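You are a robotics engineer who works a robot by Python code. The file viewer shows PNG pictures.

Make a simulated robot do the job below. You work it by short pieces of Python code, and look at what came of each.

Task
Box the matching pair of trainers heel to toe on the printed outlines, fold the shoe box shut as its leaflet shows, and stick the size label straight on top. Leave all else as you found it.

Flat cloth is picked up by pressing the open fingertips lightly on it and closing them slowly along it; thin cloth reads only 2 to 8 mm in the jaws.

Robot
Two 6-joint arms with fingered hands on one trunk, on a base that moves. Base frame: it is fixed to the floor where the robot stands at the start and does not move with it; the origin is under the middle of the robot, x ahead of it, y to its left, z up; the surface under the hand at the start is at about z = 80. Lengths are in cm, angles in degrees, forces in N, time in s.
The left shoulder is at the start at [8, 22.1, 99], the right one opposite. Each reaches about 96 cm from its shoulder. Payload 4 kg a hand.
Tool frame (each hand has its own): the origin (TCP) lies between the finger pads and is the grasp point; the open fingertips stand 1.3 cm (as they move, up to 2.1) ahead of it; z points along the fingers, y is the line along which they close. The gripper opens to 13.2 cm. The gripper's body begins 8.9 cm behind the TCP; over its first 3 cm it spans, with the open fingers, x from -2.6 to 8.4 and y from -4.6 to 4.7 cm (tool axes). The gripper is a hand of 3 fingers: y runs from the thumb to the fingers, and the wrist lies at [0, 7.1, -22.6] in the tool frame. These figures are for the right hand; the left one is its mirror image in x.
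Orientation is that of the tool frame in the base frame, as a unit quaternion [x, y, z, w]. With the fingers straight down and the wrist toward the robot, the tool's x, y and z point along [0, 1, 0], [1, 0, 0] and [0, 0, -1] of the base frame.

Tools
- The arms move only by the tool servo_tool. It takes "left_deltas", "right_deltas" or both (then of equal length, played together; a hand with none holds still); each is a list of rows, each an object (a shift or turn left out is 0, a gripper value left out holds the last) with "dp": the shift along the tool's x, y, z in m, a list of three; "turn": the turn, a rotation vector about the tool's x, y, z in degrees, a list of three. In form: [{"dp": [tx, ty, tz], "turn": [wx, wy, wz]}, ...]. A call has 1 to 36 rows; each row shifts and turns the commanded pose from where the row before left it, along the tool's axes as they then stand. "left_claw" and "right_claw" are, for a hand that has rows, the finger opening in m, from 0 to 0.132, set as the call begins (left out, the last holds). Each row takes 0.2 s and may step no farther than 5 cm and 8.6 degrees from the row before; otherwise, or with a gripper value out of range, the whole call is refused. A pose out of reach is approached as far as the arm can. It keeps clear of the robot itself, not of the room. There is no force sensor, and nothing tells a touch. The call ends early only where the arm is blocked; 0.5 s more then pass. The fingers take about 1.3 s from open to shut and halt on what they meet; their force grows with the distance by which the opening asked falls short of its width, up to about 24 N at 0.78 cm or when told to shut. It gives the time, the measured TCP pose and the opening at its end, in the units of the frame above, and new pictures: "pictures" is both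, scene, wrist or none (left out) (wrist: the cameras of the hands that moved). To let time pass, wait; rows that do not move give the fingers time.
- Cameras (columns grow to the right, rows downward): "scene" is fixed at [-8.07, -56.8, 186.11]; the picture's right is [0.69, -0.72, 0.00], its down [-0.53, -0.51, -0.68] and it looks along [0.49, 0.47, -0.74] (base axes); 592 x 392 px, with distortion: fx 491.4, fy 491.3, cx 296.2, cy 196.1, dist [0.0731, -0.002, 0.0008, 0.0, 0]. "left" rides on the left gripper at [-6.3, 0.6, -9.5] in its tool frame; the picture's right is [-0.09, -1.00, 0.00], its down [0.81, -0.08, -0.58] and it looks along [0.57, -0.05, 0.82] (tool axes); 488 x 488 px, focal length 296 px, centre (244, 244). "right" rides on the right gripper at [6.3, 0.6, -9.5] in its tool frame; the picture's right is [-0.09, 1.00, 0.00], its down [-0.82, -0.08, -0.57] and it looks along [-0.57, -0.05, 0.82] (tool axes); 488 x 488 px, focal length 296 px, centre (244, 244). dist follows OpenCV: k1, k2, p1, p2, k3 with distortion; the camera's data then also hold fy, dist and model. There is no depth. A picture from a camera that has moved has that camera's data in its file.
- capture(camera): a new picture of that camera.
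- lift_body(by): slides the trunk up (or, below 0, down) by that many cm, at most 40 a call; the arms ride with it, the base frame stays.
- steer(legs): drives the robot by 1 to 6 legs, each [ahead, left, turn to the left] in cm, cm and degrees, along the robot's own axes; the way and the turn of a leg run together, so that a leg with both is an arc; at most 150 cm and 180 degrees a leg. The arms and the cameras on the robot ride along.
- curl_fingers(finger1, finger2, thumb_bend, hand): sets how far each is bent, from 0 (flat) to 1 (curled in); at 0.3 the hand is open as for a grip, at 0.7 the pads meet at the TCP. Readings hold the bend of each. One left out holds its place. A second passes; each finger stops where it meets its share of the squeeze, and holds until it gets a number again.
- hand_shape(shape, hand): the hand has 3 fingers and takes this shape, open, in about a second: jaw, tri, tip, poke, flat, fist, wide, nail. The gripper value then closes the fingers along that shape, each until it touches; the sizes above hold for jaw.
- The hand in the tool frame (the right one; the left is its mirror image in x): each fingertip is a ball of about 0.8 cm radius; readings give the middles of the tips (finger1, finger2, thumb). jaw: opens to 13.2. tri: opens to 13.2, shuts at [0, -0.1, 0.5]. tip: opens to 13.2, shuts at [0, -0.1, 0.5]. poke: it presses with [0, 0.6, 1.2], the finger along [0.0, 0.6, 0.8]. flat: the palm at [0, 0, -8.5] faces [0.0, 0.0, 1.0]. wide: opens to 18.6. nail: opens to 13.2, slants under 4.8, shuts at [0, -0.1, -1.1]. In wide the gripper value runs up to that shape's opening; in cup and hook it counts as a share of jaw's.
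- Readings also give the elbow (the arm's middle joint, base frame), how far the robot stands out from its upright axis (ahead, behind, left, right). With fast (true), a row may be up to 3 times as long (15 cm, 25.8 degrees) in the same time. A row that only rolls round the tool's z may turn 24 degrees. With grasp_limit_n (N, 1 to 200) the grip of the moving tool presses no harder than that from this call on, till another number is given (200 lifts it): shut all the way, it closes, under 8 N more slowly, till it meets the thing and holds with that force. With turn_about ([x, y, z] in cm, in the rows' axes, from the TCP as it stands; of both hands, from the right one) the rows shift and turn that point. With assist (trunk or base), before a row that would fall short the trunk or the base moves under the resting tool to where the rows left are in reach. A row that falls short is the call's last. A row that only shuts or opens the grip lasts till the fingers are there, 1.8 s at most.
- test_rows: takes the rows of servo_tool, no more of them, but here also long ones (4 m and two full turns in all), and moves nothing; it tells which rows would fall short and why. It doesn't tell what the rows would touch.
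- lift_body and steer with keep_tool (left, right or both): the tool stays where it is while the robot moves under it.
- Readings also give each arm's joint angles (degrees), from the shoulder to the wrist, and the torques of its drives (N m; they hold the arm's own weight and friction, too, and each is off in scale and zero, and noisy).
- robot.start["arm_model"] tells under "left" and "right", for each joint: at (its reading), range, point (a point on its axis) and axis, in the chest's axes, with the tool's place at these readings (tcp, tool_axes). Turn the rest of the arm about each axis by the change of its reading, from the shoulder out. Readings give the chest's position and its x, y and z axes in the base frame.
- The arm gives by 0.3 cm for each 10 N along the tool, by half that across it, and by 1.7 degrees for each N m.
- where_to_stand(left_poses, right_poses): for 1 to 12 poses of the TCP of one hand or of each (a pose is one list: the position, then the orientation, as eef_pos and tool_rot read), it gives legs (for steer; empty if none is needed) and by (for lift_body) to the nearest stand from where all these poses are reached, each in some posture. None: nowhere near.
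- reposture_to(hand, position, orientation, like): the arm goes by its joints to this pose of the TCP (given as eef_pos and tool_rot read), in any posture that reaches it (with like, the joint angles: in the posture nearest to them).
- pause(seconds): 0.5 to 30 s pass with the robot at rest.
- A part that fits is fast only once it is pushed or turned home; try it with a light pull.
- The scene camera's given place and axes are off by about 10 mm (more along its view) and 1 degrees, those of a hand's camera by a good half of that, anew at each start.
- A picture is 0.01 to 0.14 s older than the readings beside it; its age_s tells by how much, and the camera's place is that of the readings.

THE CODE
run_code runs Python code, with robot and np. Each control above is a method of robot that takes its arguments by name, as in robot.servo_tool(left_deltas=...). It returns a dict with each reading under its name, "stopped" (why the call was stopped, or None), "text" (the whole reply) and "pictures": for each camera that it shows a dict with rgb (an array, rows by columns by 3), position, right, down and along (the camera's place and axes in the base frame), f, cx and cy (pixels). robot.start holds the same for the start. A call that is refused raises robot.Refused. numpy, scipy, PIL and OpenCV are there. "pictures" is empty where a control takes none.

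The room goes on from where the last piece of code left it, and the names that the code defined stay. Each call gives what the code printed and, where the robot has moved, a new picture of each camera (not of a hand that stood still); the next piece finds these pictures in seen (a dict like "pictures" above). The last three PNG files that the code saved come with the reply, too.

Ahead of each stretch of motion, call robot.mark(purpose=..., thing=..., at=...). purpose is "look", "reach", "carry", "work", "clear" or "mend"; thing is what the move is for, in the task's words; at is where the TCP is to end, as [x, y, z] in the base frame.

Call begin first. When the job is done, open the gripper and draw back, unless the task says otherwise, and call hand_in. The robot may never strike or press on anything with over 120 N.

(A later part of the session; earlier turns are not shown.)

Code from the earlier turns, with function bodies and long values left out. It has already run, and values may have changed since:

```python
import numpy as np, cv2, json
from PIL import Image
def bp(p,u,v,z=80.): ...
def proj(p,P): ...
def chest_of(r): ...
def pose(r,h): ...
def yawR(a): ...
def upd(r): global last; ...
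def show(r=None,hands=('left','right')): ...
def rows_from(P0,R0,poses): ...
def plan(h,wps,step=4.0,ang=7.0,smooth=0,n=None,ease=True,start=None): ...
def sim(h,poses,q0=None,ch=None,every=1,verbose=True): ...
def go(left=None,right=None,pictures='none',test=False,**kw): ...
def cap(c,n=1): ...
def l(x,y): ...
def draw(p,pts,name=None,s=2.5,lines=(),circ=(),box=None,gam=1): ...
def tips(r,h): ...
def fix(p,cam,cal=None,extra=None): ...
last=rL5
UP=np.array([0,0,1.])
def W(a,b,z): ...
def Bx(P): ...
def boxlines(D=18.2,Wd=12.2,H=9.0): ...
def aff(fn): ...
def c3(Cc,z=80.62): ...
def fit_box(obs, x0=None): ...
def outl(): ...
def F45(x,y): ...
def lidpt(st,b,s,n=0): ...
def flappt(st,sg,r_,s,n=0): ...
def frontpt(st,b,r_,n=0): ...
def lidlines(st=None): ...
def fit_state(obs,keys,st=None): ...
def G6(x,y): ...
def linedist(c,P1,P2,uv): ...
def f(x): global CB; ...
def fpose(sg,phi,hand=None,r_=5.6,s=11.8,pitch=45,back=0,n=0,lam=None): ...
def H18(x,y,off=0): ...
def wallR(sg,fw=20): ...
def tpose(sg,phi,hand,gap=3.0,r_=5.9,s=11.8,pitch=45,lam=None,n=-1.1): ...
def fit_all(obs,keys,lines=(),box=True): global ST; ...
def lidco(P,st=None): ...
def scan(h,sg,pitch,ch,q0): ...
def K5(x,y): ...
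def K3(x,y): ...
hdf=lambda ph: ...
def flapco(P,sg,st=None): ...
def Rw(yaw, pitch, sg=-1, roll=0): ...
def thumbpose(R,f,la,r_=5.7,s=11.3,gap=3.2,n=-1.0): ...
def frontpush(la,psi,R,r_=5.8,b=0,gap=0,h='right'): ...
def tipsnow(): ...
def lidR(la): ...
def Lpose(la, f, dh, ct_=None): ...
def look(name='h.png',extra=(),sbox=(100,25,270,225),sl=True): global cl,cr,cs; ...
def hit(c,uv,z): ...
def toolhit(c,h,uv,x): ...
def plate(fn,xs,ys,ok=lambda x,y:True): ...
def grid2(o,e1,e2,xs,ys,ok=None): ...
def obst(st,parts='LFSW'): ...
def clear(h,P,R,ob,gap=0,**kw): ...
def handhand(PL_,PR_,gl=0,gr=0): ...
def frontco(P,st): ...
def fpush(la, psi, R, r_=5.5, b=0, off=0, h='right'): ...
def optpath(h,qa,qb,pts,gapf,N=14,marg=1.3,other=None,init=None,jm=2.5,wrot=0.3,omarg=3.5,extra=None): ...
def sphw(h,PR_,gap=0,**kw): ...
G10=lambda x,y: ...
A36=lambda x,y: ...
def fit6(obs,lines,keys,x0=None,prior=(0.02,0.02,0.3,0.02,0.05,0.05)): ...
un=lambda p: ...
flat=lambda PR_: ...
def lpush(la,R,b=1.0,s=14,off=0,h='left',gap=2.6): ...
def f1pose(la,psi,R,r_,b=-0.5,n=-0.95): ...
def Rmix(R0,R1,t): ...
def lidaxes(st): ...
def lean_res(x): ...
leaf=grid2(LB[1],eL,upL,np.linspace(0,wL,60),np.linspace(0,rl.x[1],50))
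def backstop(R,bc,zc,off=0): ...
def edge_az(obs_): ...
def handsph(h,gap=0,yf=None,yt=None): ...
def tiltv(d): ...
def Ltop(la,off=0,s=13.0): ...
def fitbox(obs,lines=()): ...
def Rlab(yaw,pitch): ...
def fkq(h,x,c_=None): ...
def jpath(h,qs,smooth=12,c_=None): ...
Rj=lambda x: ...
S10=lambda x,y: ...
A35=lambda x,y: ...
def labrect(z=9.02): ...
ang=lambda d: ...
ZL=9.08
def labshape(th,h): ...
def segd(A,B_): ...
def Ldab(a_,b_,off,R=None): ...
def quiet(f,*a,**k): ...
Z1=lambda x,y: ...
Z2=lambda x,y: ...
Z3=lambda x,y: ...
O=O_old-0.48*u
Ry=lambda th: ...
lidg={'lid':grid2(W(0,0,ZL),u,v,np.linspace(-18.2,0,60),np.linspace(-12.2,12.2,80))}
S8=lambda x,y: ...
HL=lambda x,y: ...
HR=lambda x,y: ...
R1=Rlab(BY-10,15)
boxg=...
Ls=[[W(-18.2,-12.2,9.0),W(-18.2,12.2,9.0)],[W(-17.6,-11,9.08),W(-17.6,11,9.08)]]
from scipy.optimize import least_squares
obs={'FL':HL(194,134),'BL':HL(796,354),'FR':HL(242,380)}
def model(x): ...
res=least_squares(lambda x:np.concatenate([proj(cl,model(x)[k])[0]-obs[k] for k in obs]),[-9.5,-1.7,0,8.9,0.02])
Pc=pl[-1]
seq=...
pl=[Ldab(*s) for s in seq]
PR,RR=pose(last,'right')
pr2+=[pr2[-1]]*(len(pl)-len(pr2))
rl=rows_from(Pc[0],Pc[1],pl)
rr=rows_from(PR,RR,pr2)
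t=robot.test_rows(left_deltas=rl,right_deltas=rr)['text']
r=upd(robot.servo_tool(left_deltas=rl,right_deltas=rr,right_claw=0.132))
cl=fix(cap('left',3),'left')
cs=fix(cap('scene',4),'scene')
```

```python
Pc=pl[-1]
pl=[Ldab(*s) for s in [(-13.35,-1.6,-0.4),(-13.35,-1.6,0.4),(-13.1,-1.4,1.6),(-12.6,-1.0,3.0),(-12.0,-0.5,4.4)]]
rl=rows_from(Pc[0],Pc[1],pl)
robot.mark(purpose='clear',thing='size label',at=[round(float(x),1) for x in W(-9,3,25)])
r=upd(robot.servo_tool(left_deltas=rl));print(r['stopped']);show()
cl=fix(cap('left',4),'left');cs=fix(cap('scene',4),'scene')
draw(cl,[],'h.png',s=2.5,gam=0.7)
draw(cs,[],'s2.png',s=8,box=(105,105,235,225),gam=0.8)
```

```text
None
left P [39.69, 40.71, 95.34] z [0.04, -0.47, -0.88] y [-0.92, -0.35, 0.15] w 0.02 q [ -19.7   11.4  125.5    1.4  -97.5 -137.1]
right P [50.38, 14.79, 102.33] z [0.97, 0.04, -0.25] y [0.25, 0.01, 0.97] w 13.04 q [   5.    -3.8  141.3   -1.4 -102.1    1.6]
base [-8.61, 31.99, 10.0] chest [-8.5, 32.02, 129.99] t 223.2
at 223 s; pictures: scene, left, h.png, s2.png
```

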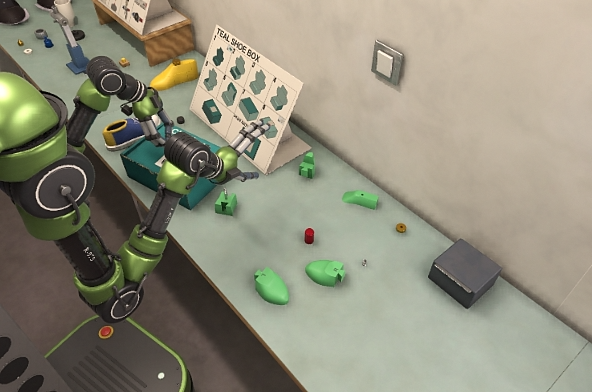

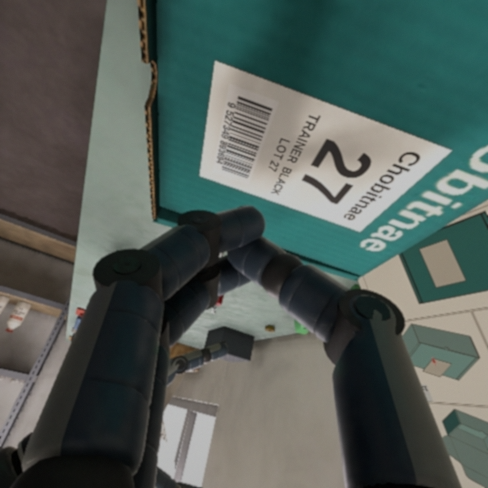

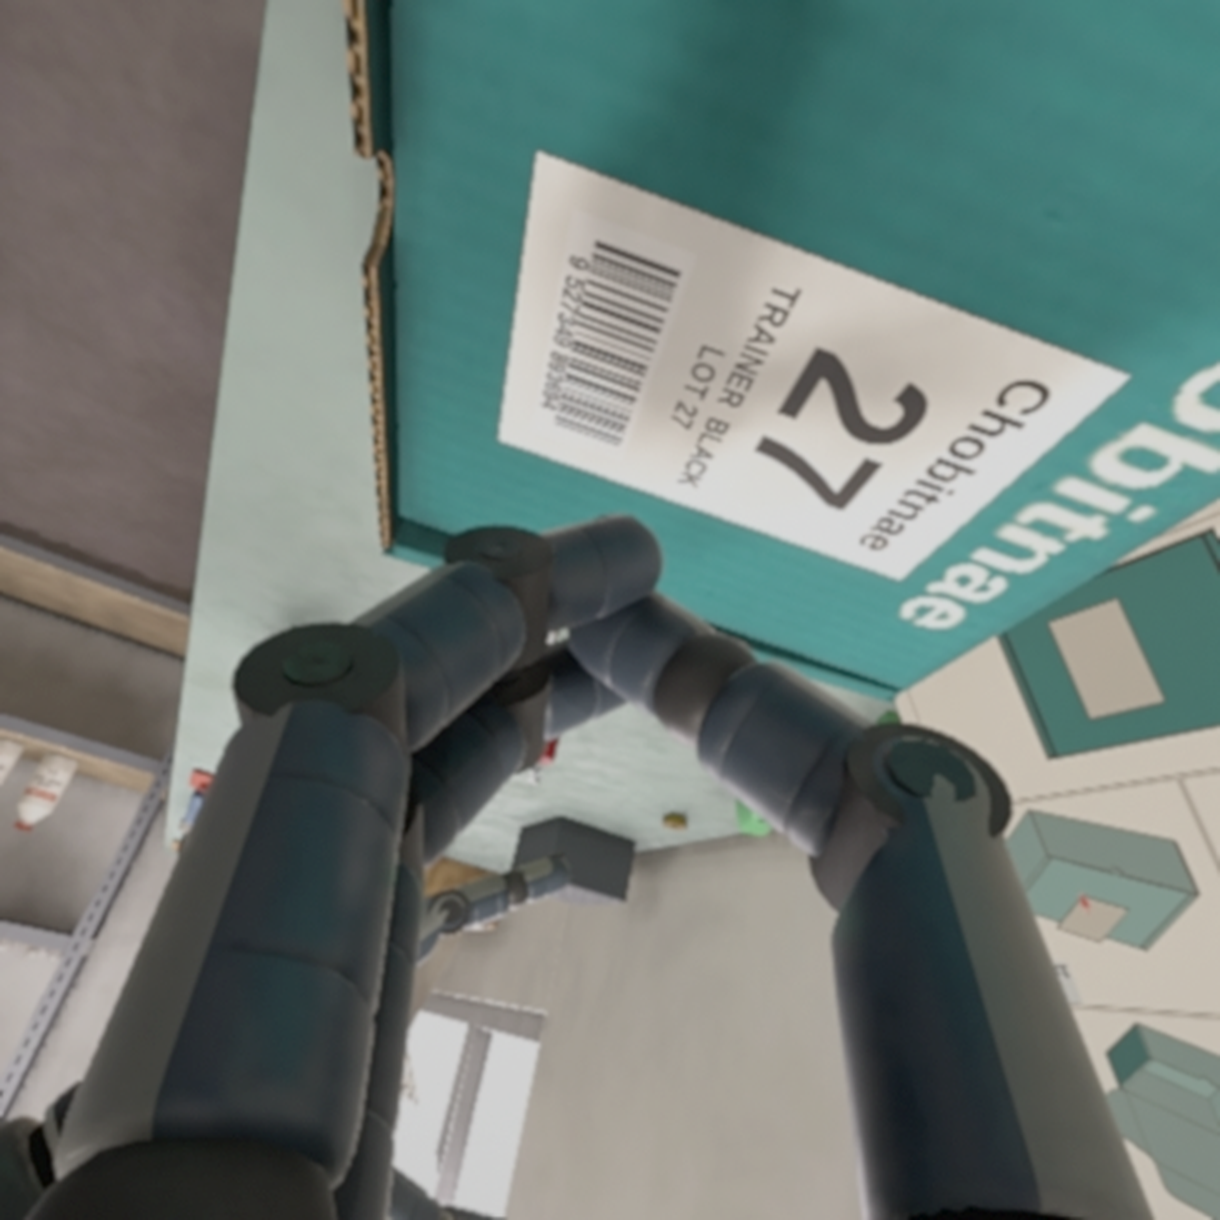

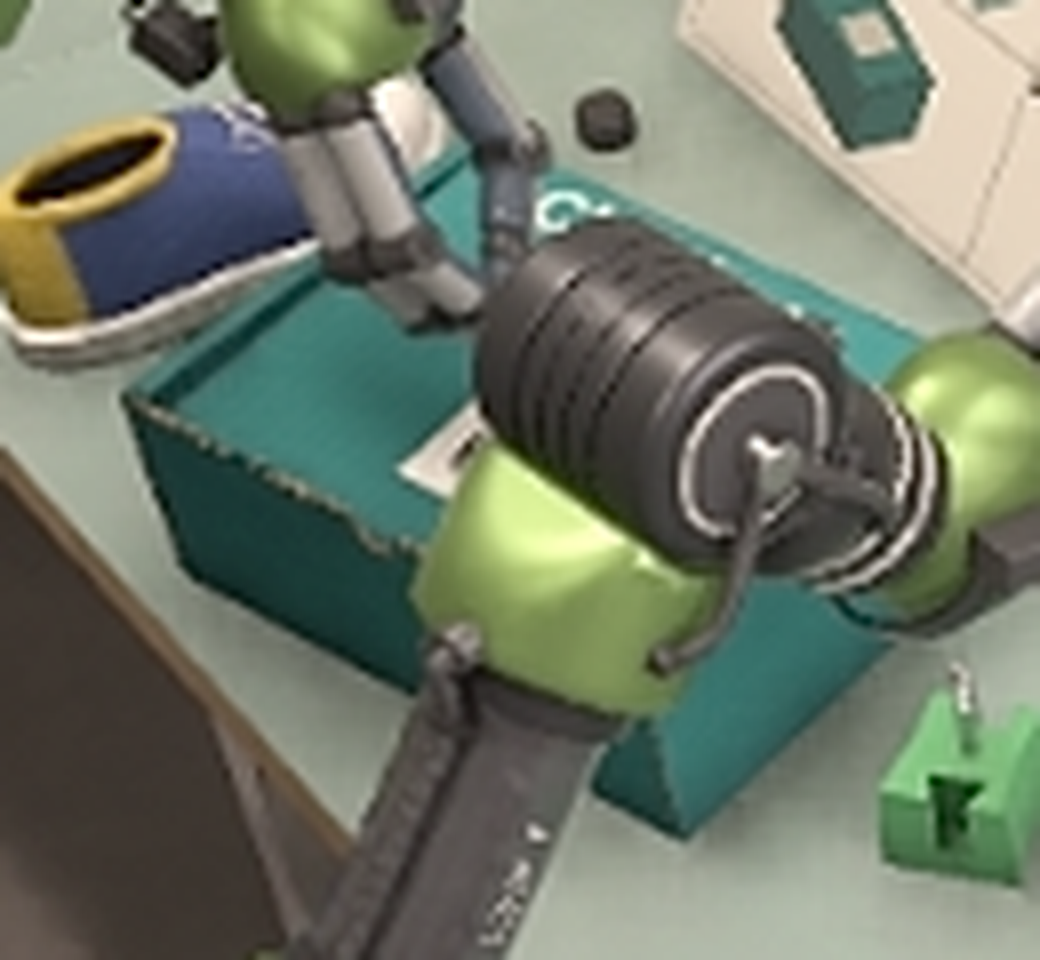

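```python
obs={'FL':l(538,151),'BL':l(1130,376),'FR':l(498,440),'BR':l(902,580)}
def model(x):
    a0,b0,yaw,z0,sl=x;c,s_=np.cos(np.radians(yaw)),np.sin(np.radians(yaw))
    f=lambda i,j:W(a0+i*5.72*c-j*3.86*s_,b0+i*5.72*s_+j*3.86*c,z0+sl*i*5.72)
    return {'FL':f(-1,1),'BL':f(1,1),'FR':f(-1,-1),'BR':f(1,-1)}
res=least_squares(lambda x:np.concatenate([proj(cl,model(x)[k])[0]-obs[k] for k in obs]),[-9.5,-1.7,0,8.9,0.02]);print('label a,b,yaw,z,slope',res.x,res.fun)
f1_,f2_=Bx(bp(cl,*l(357,10),O[2]+9.0)),Bx(bp(cl,*l(386,545),O[2]+9.0));print('front wall',f1_,f2_,ang(f1_-f2_)-90)
b1_,b2_=Bx(bp(cl,*l(1219,481),O[2]+9.1)),Bx(bp(cl,*l(899,691),O[2]+9.1));print('back edge',b1_,b2_,ang(b1_-b2_)-90)
PL,RL=pose(last,'left');ch=chest_of(last)
for end,Rt in [((-9,4,26),RL),((-8,6,26),Rmix(RL,Rw(-70,70,sg=1),0.6)),((-6,8,26),Rmix(RL,Rw(-70,70,sg=1),0.6))]:
    ps=plan('left',[(W(*end),Rt)],step=2.8,ang=5)
    q,e,_=quiet(sim,'left',ps);print(end,len(ps),np.round(q),round(e,2),min(clear('left',*p,{'leaf':leaf},13.2)['leaf'][0] for p in ps),min(clear('left',*p,lidg,13.2)['lid'][0] for p in ps),go(left=ps,test=True)[:160].split('\n')[0])
```

```text
label a,b,yaw,z,slope [-9.48 -1.86  0.55  8.73  0.06] [-0.3   0.05  0.48 -0.08  0.77  0.07 -1.05 -0.03]
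front wall [-18.07   3.42   9.  ] [-18.25 -11.82   9.  ] -0.6833013649616504
back edge [-0.37  0.56  9.1 ] [ -0.16 -11.51   9.1 ] 0.9509778669714279
(-9, 4, 26) 6 [ -11.   26.    0.  128.    8. -115. -141.] 0.04 19.12 4.67 every row is in reach
(-8, 6, 26) 6 [ -12.   26.    0.  130.   -3. -114. -143.] 0.0 19.14 4.73 every row is in reach
(-6, 8, 26) 7 [  -9.   27.    0.  127.   -1. -113. -145.] 0.0 18.96 4.53 every row is in reach
at 223 s; pictures: scene
```

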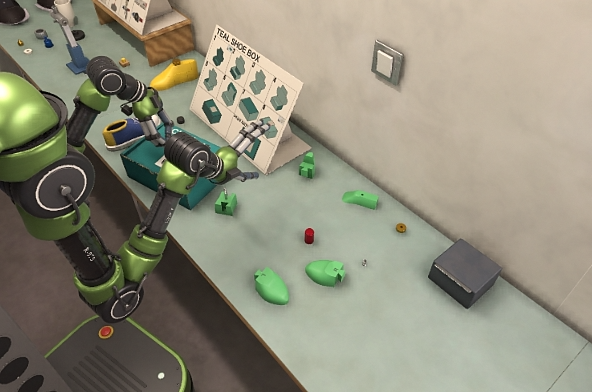

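```python
Rt=Rmix(RL,Rw(-65,52,sg=1),0.7)
ps=plan('left',[(W(-7.5,7,25.5),Rt)],n=8)
q,e,_=quiet(sim,'left',ps);print(np.round(q),e,min(clear('left',*p,{'leaf':leaf},13.2)['leaf'][0] for p in ps),min(clear('left',*p,lidg,13.2)['lid'][0] for p in ps))
t=go(left=ps,test=True);assert t.startswith('every row') and e<0.05,t
robot.mark(purpose='clear',thing='shoe box',at=[round(float(x),1) for x in ps[-1][0]])
r=go(left=ps,left_claw=0.132);print(r['stopped']);show()
cl=fix(cap('left',4),'left');cs=fix(cap('scene',5),'scene')
draw(cl,[],'h.png',s=2.5,gam=0.75)
draw(cs,[],'s2.png',s=2.8,gam=0.85)
s0=robot.start['pictures']['scene'];Image.fromarray(s0['rgb']).resize((int(592*2.8),int(392*2.8)),Image.LANCZOS).save('s0.png')
```

```text
[  -7.   19.    0.  135.    4. -105. -134.] 3.698437055122388e-12 19.0 4.39
None
left P [41.52, 49.72, 105.81] z [0.27, -0.5, -0.82] y [-0.84, -0.54, 0.04] w 13.16 q [  -6.5   18.5  135.4    4.8 -105.  -134. ]
right P [50.38, 14.81, 102.32] z [0.97, 0.04, -0.25] y [0.25, 0.01, 0.97] w 13.04 q [   5.    -3.9  141.3   -1.4 -102.1    1.6]
base [-8.61, 31.99, 10.0] chest [-8.48, 32.04, 129.99] t 225.4
at 225 s; pictures: scene, left, h.png, s2.png, s0.png
```

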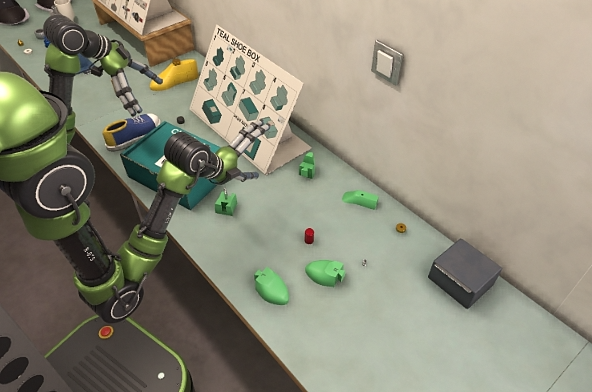

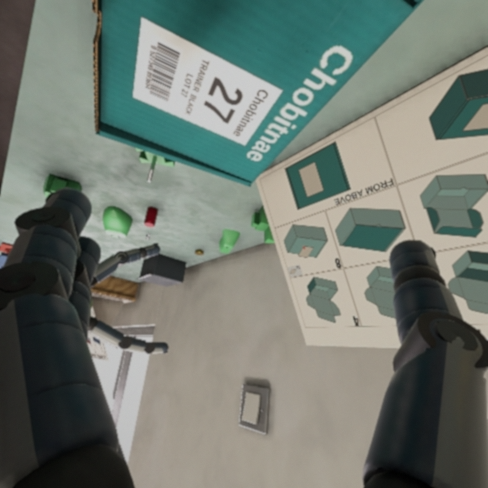

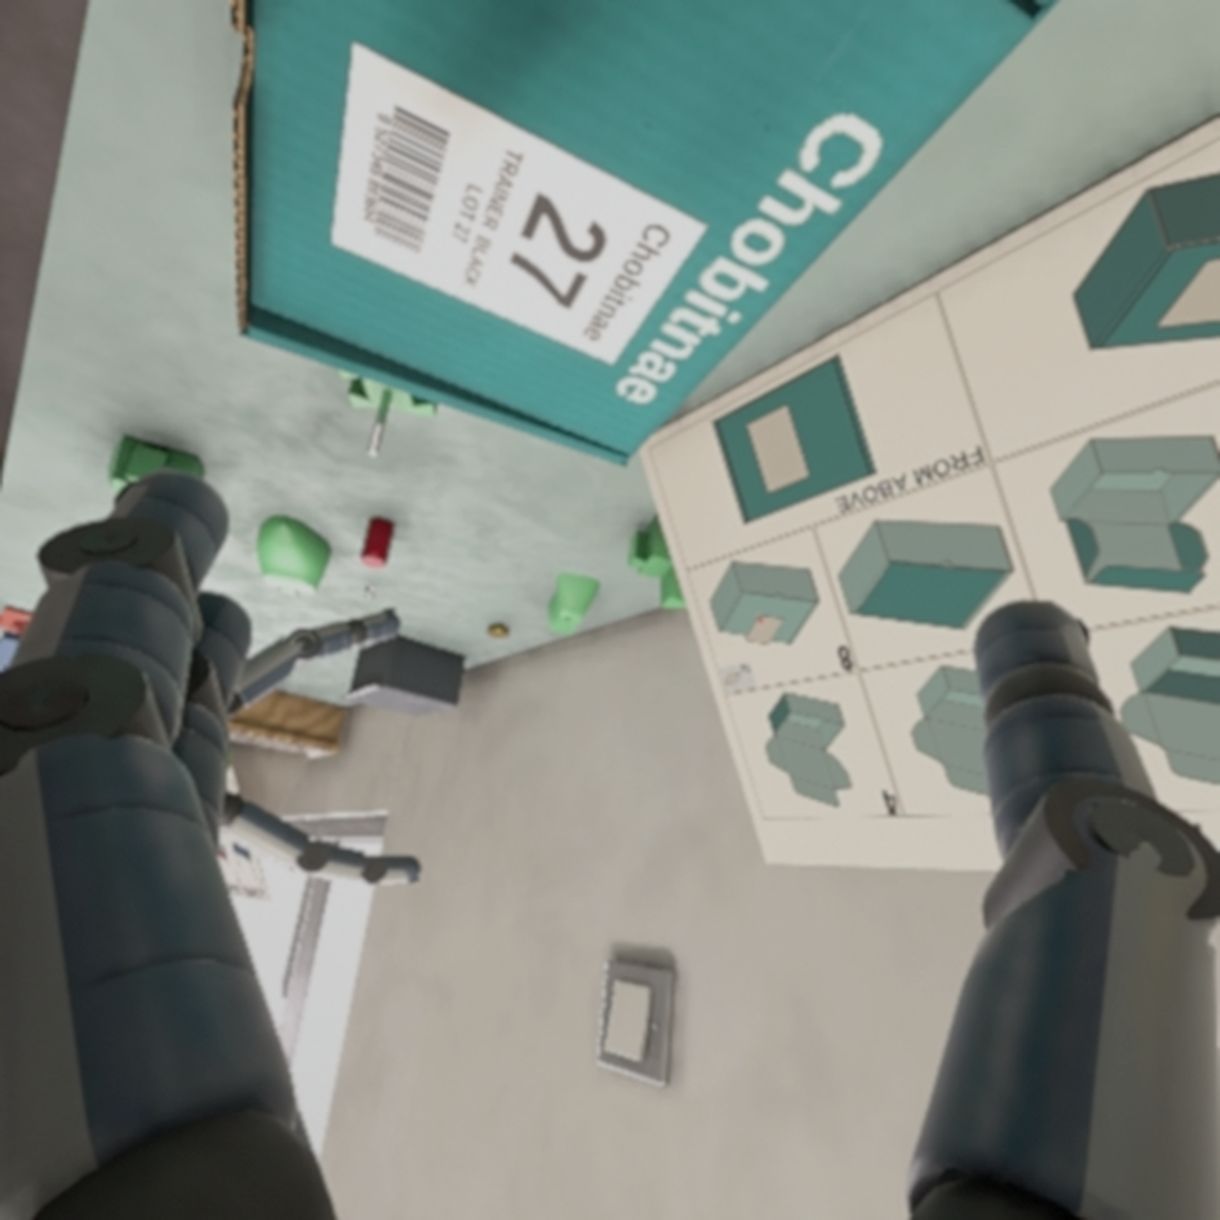

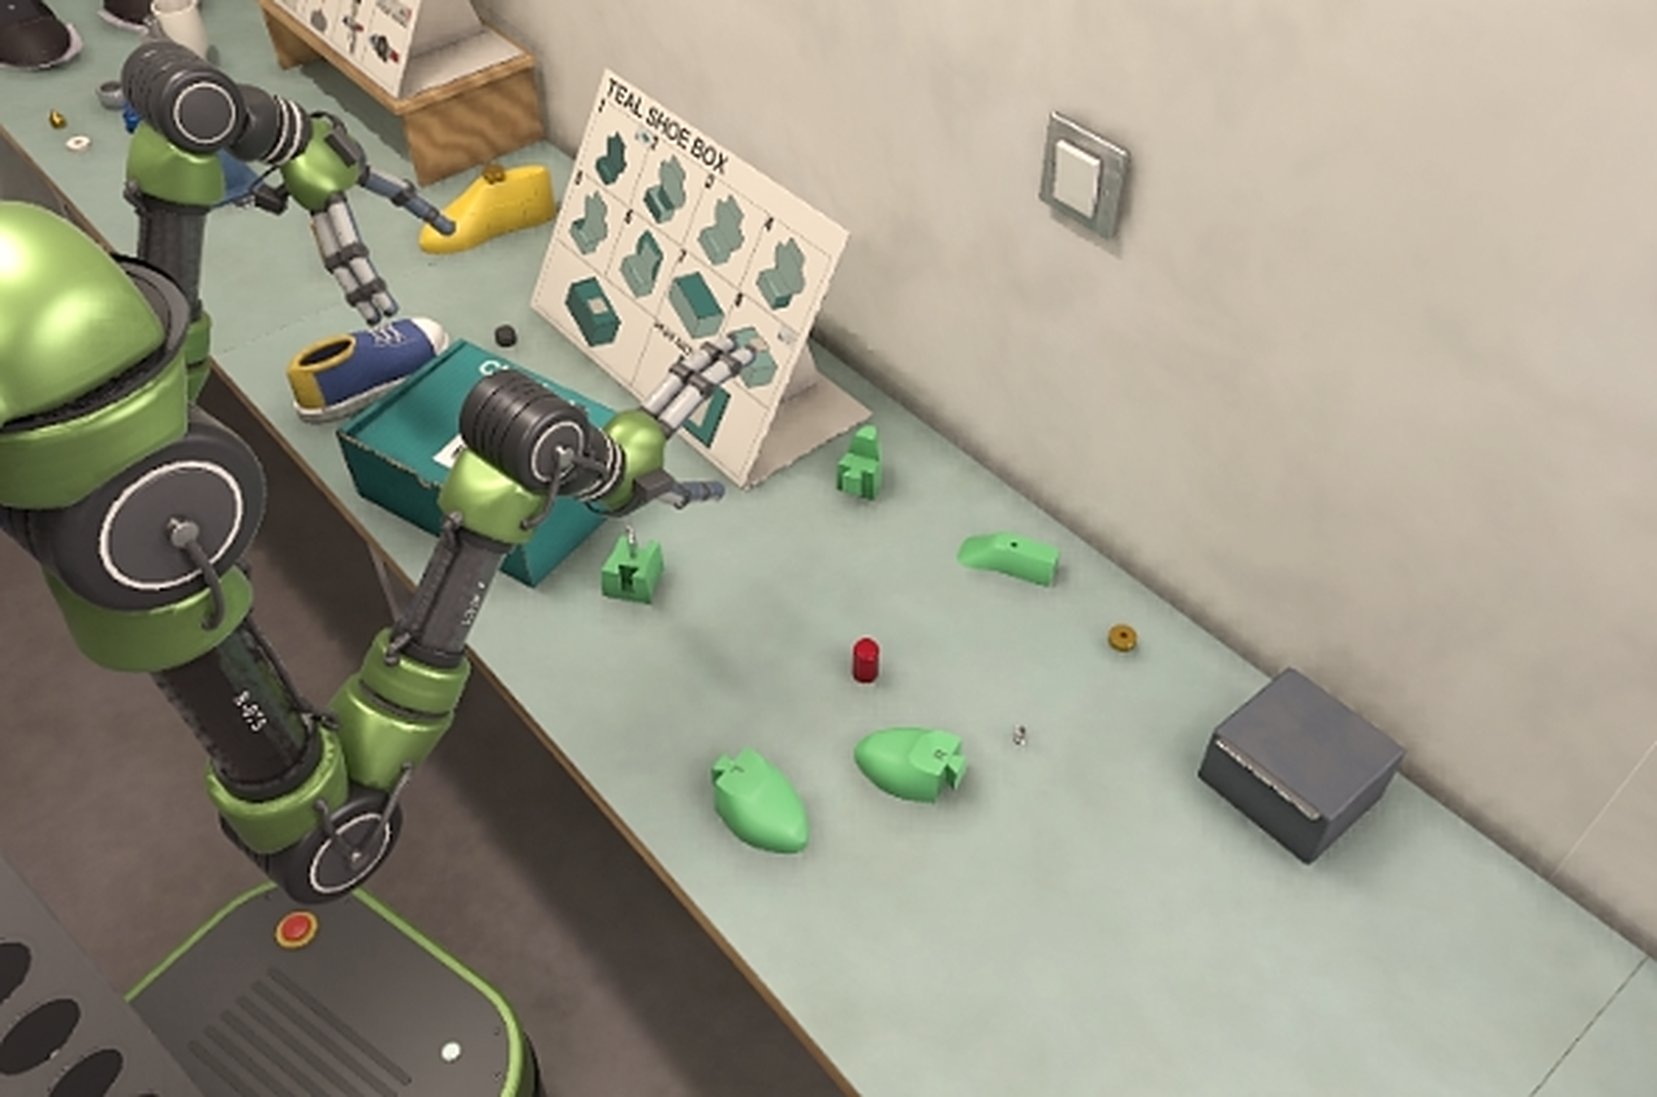

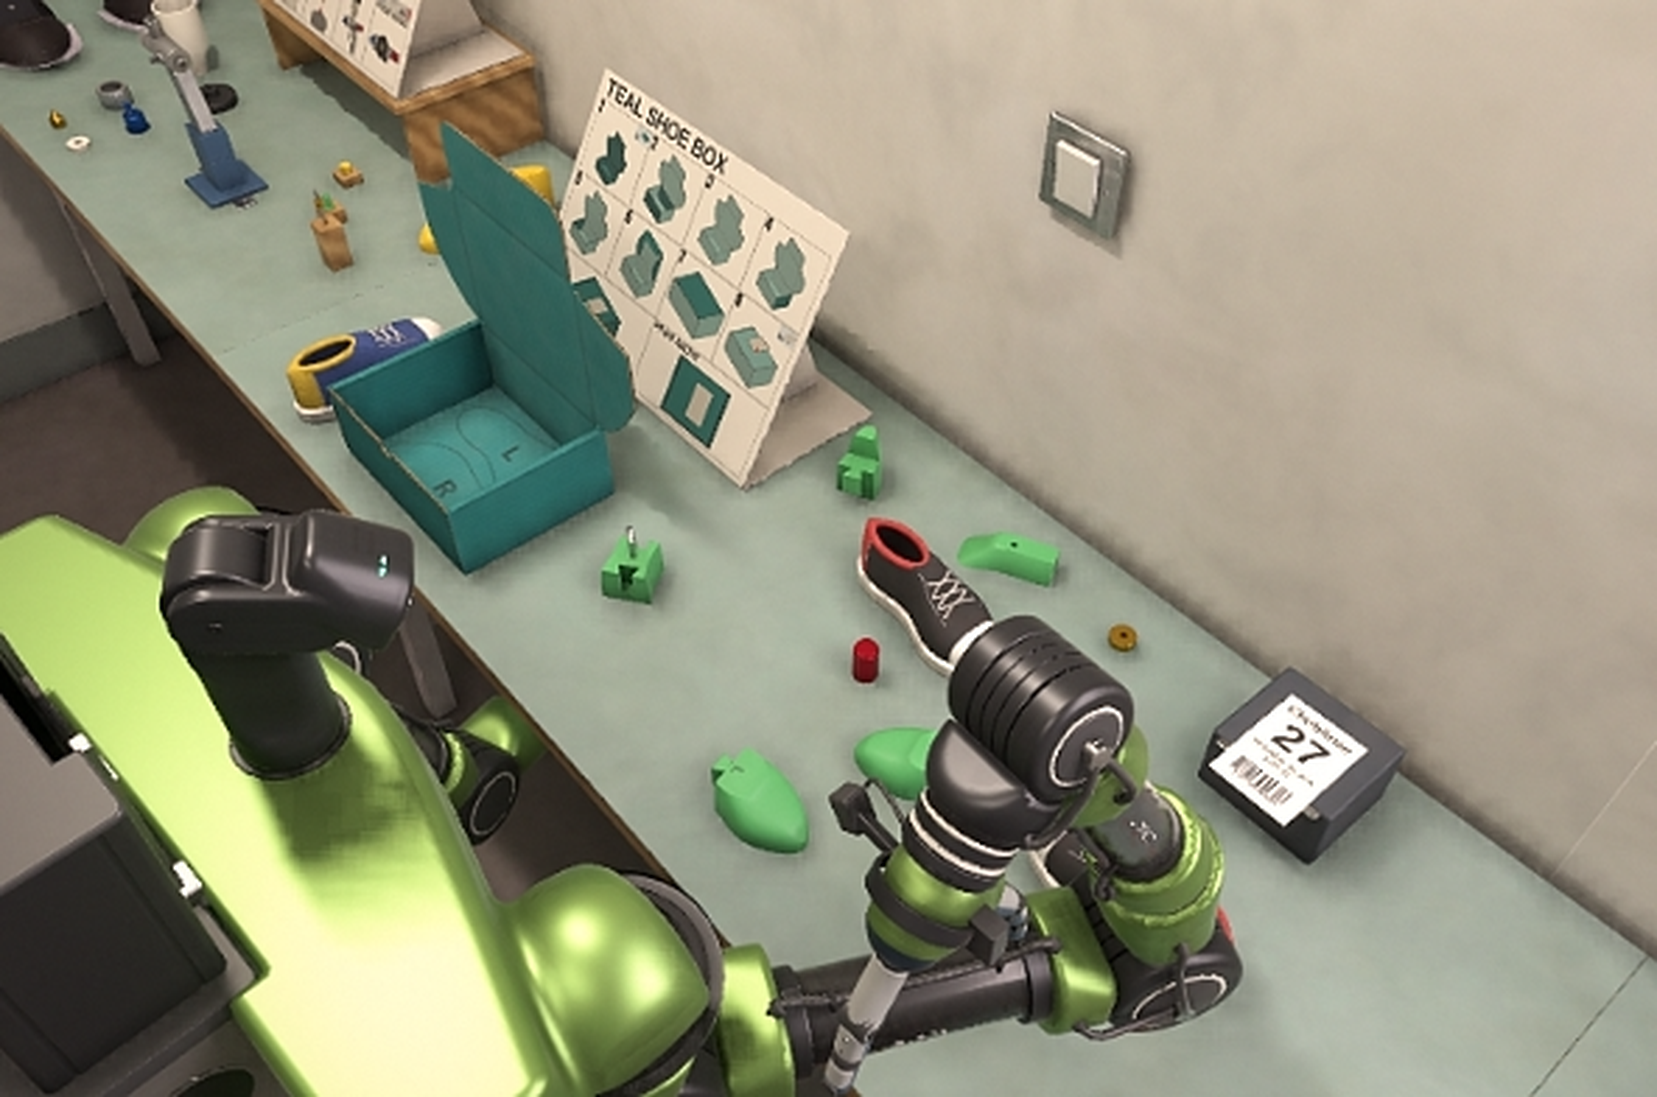

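```python
c0=fix(robot.start['pictures']['scene'],'scene')
FR0=bp(c0,468/2.8,574/2.8,O[2]);BR0=bp(c0,612/2.8,493/2.8,O[2])
u0=yawR(-4.5)@np.array([1,0,0]);v0=np.cross(UP,u0)
C0=(FR0+BR0)/2+12.2*v0
print(FR0,BR0,ang(BR0-FR0),C0,W(-9.1,0,0),np.linalg.norm(C0-W(-9.1,0,0)))
print('now FR',bp(cs,532/2.8,587/2.8,O[2]),W(-18.2,-12.2,0),'FL',W(-18.2,12.2,0))
```

```text
[31.92 34.98 80.22] [49.71 33.93 80.22] -3.385181747119398 [41.77 46.62 80.22] [41.72 42.61 80.22] 4.00403193538869
now FR [35.48 29.01 80.22] [35.54 28.71 80.22] FL [30.16 52.51 80.22]
at 225 s; pictures: none, as the robot has not moved
```

Request:
hand_in()

```text
Handed in.
```

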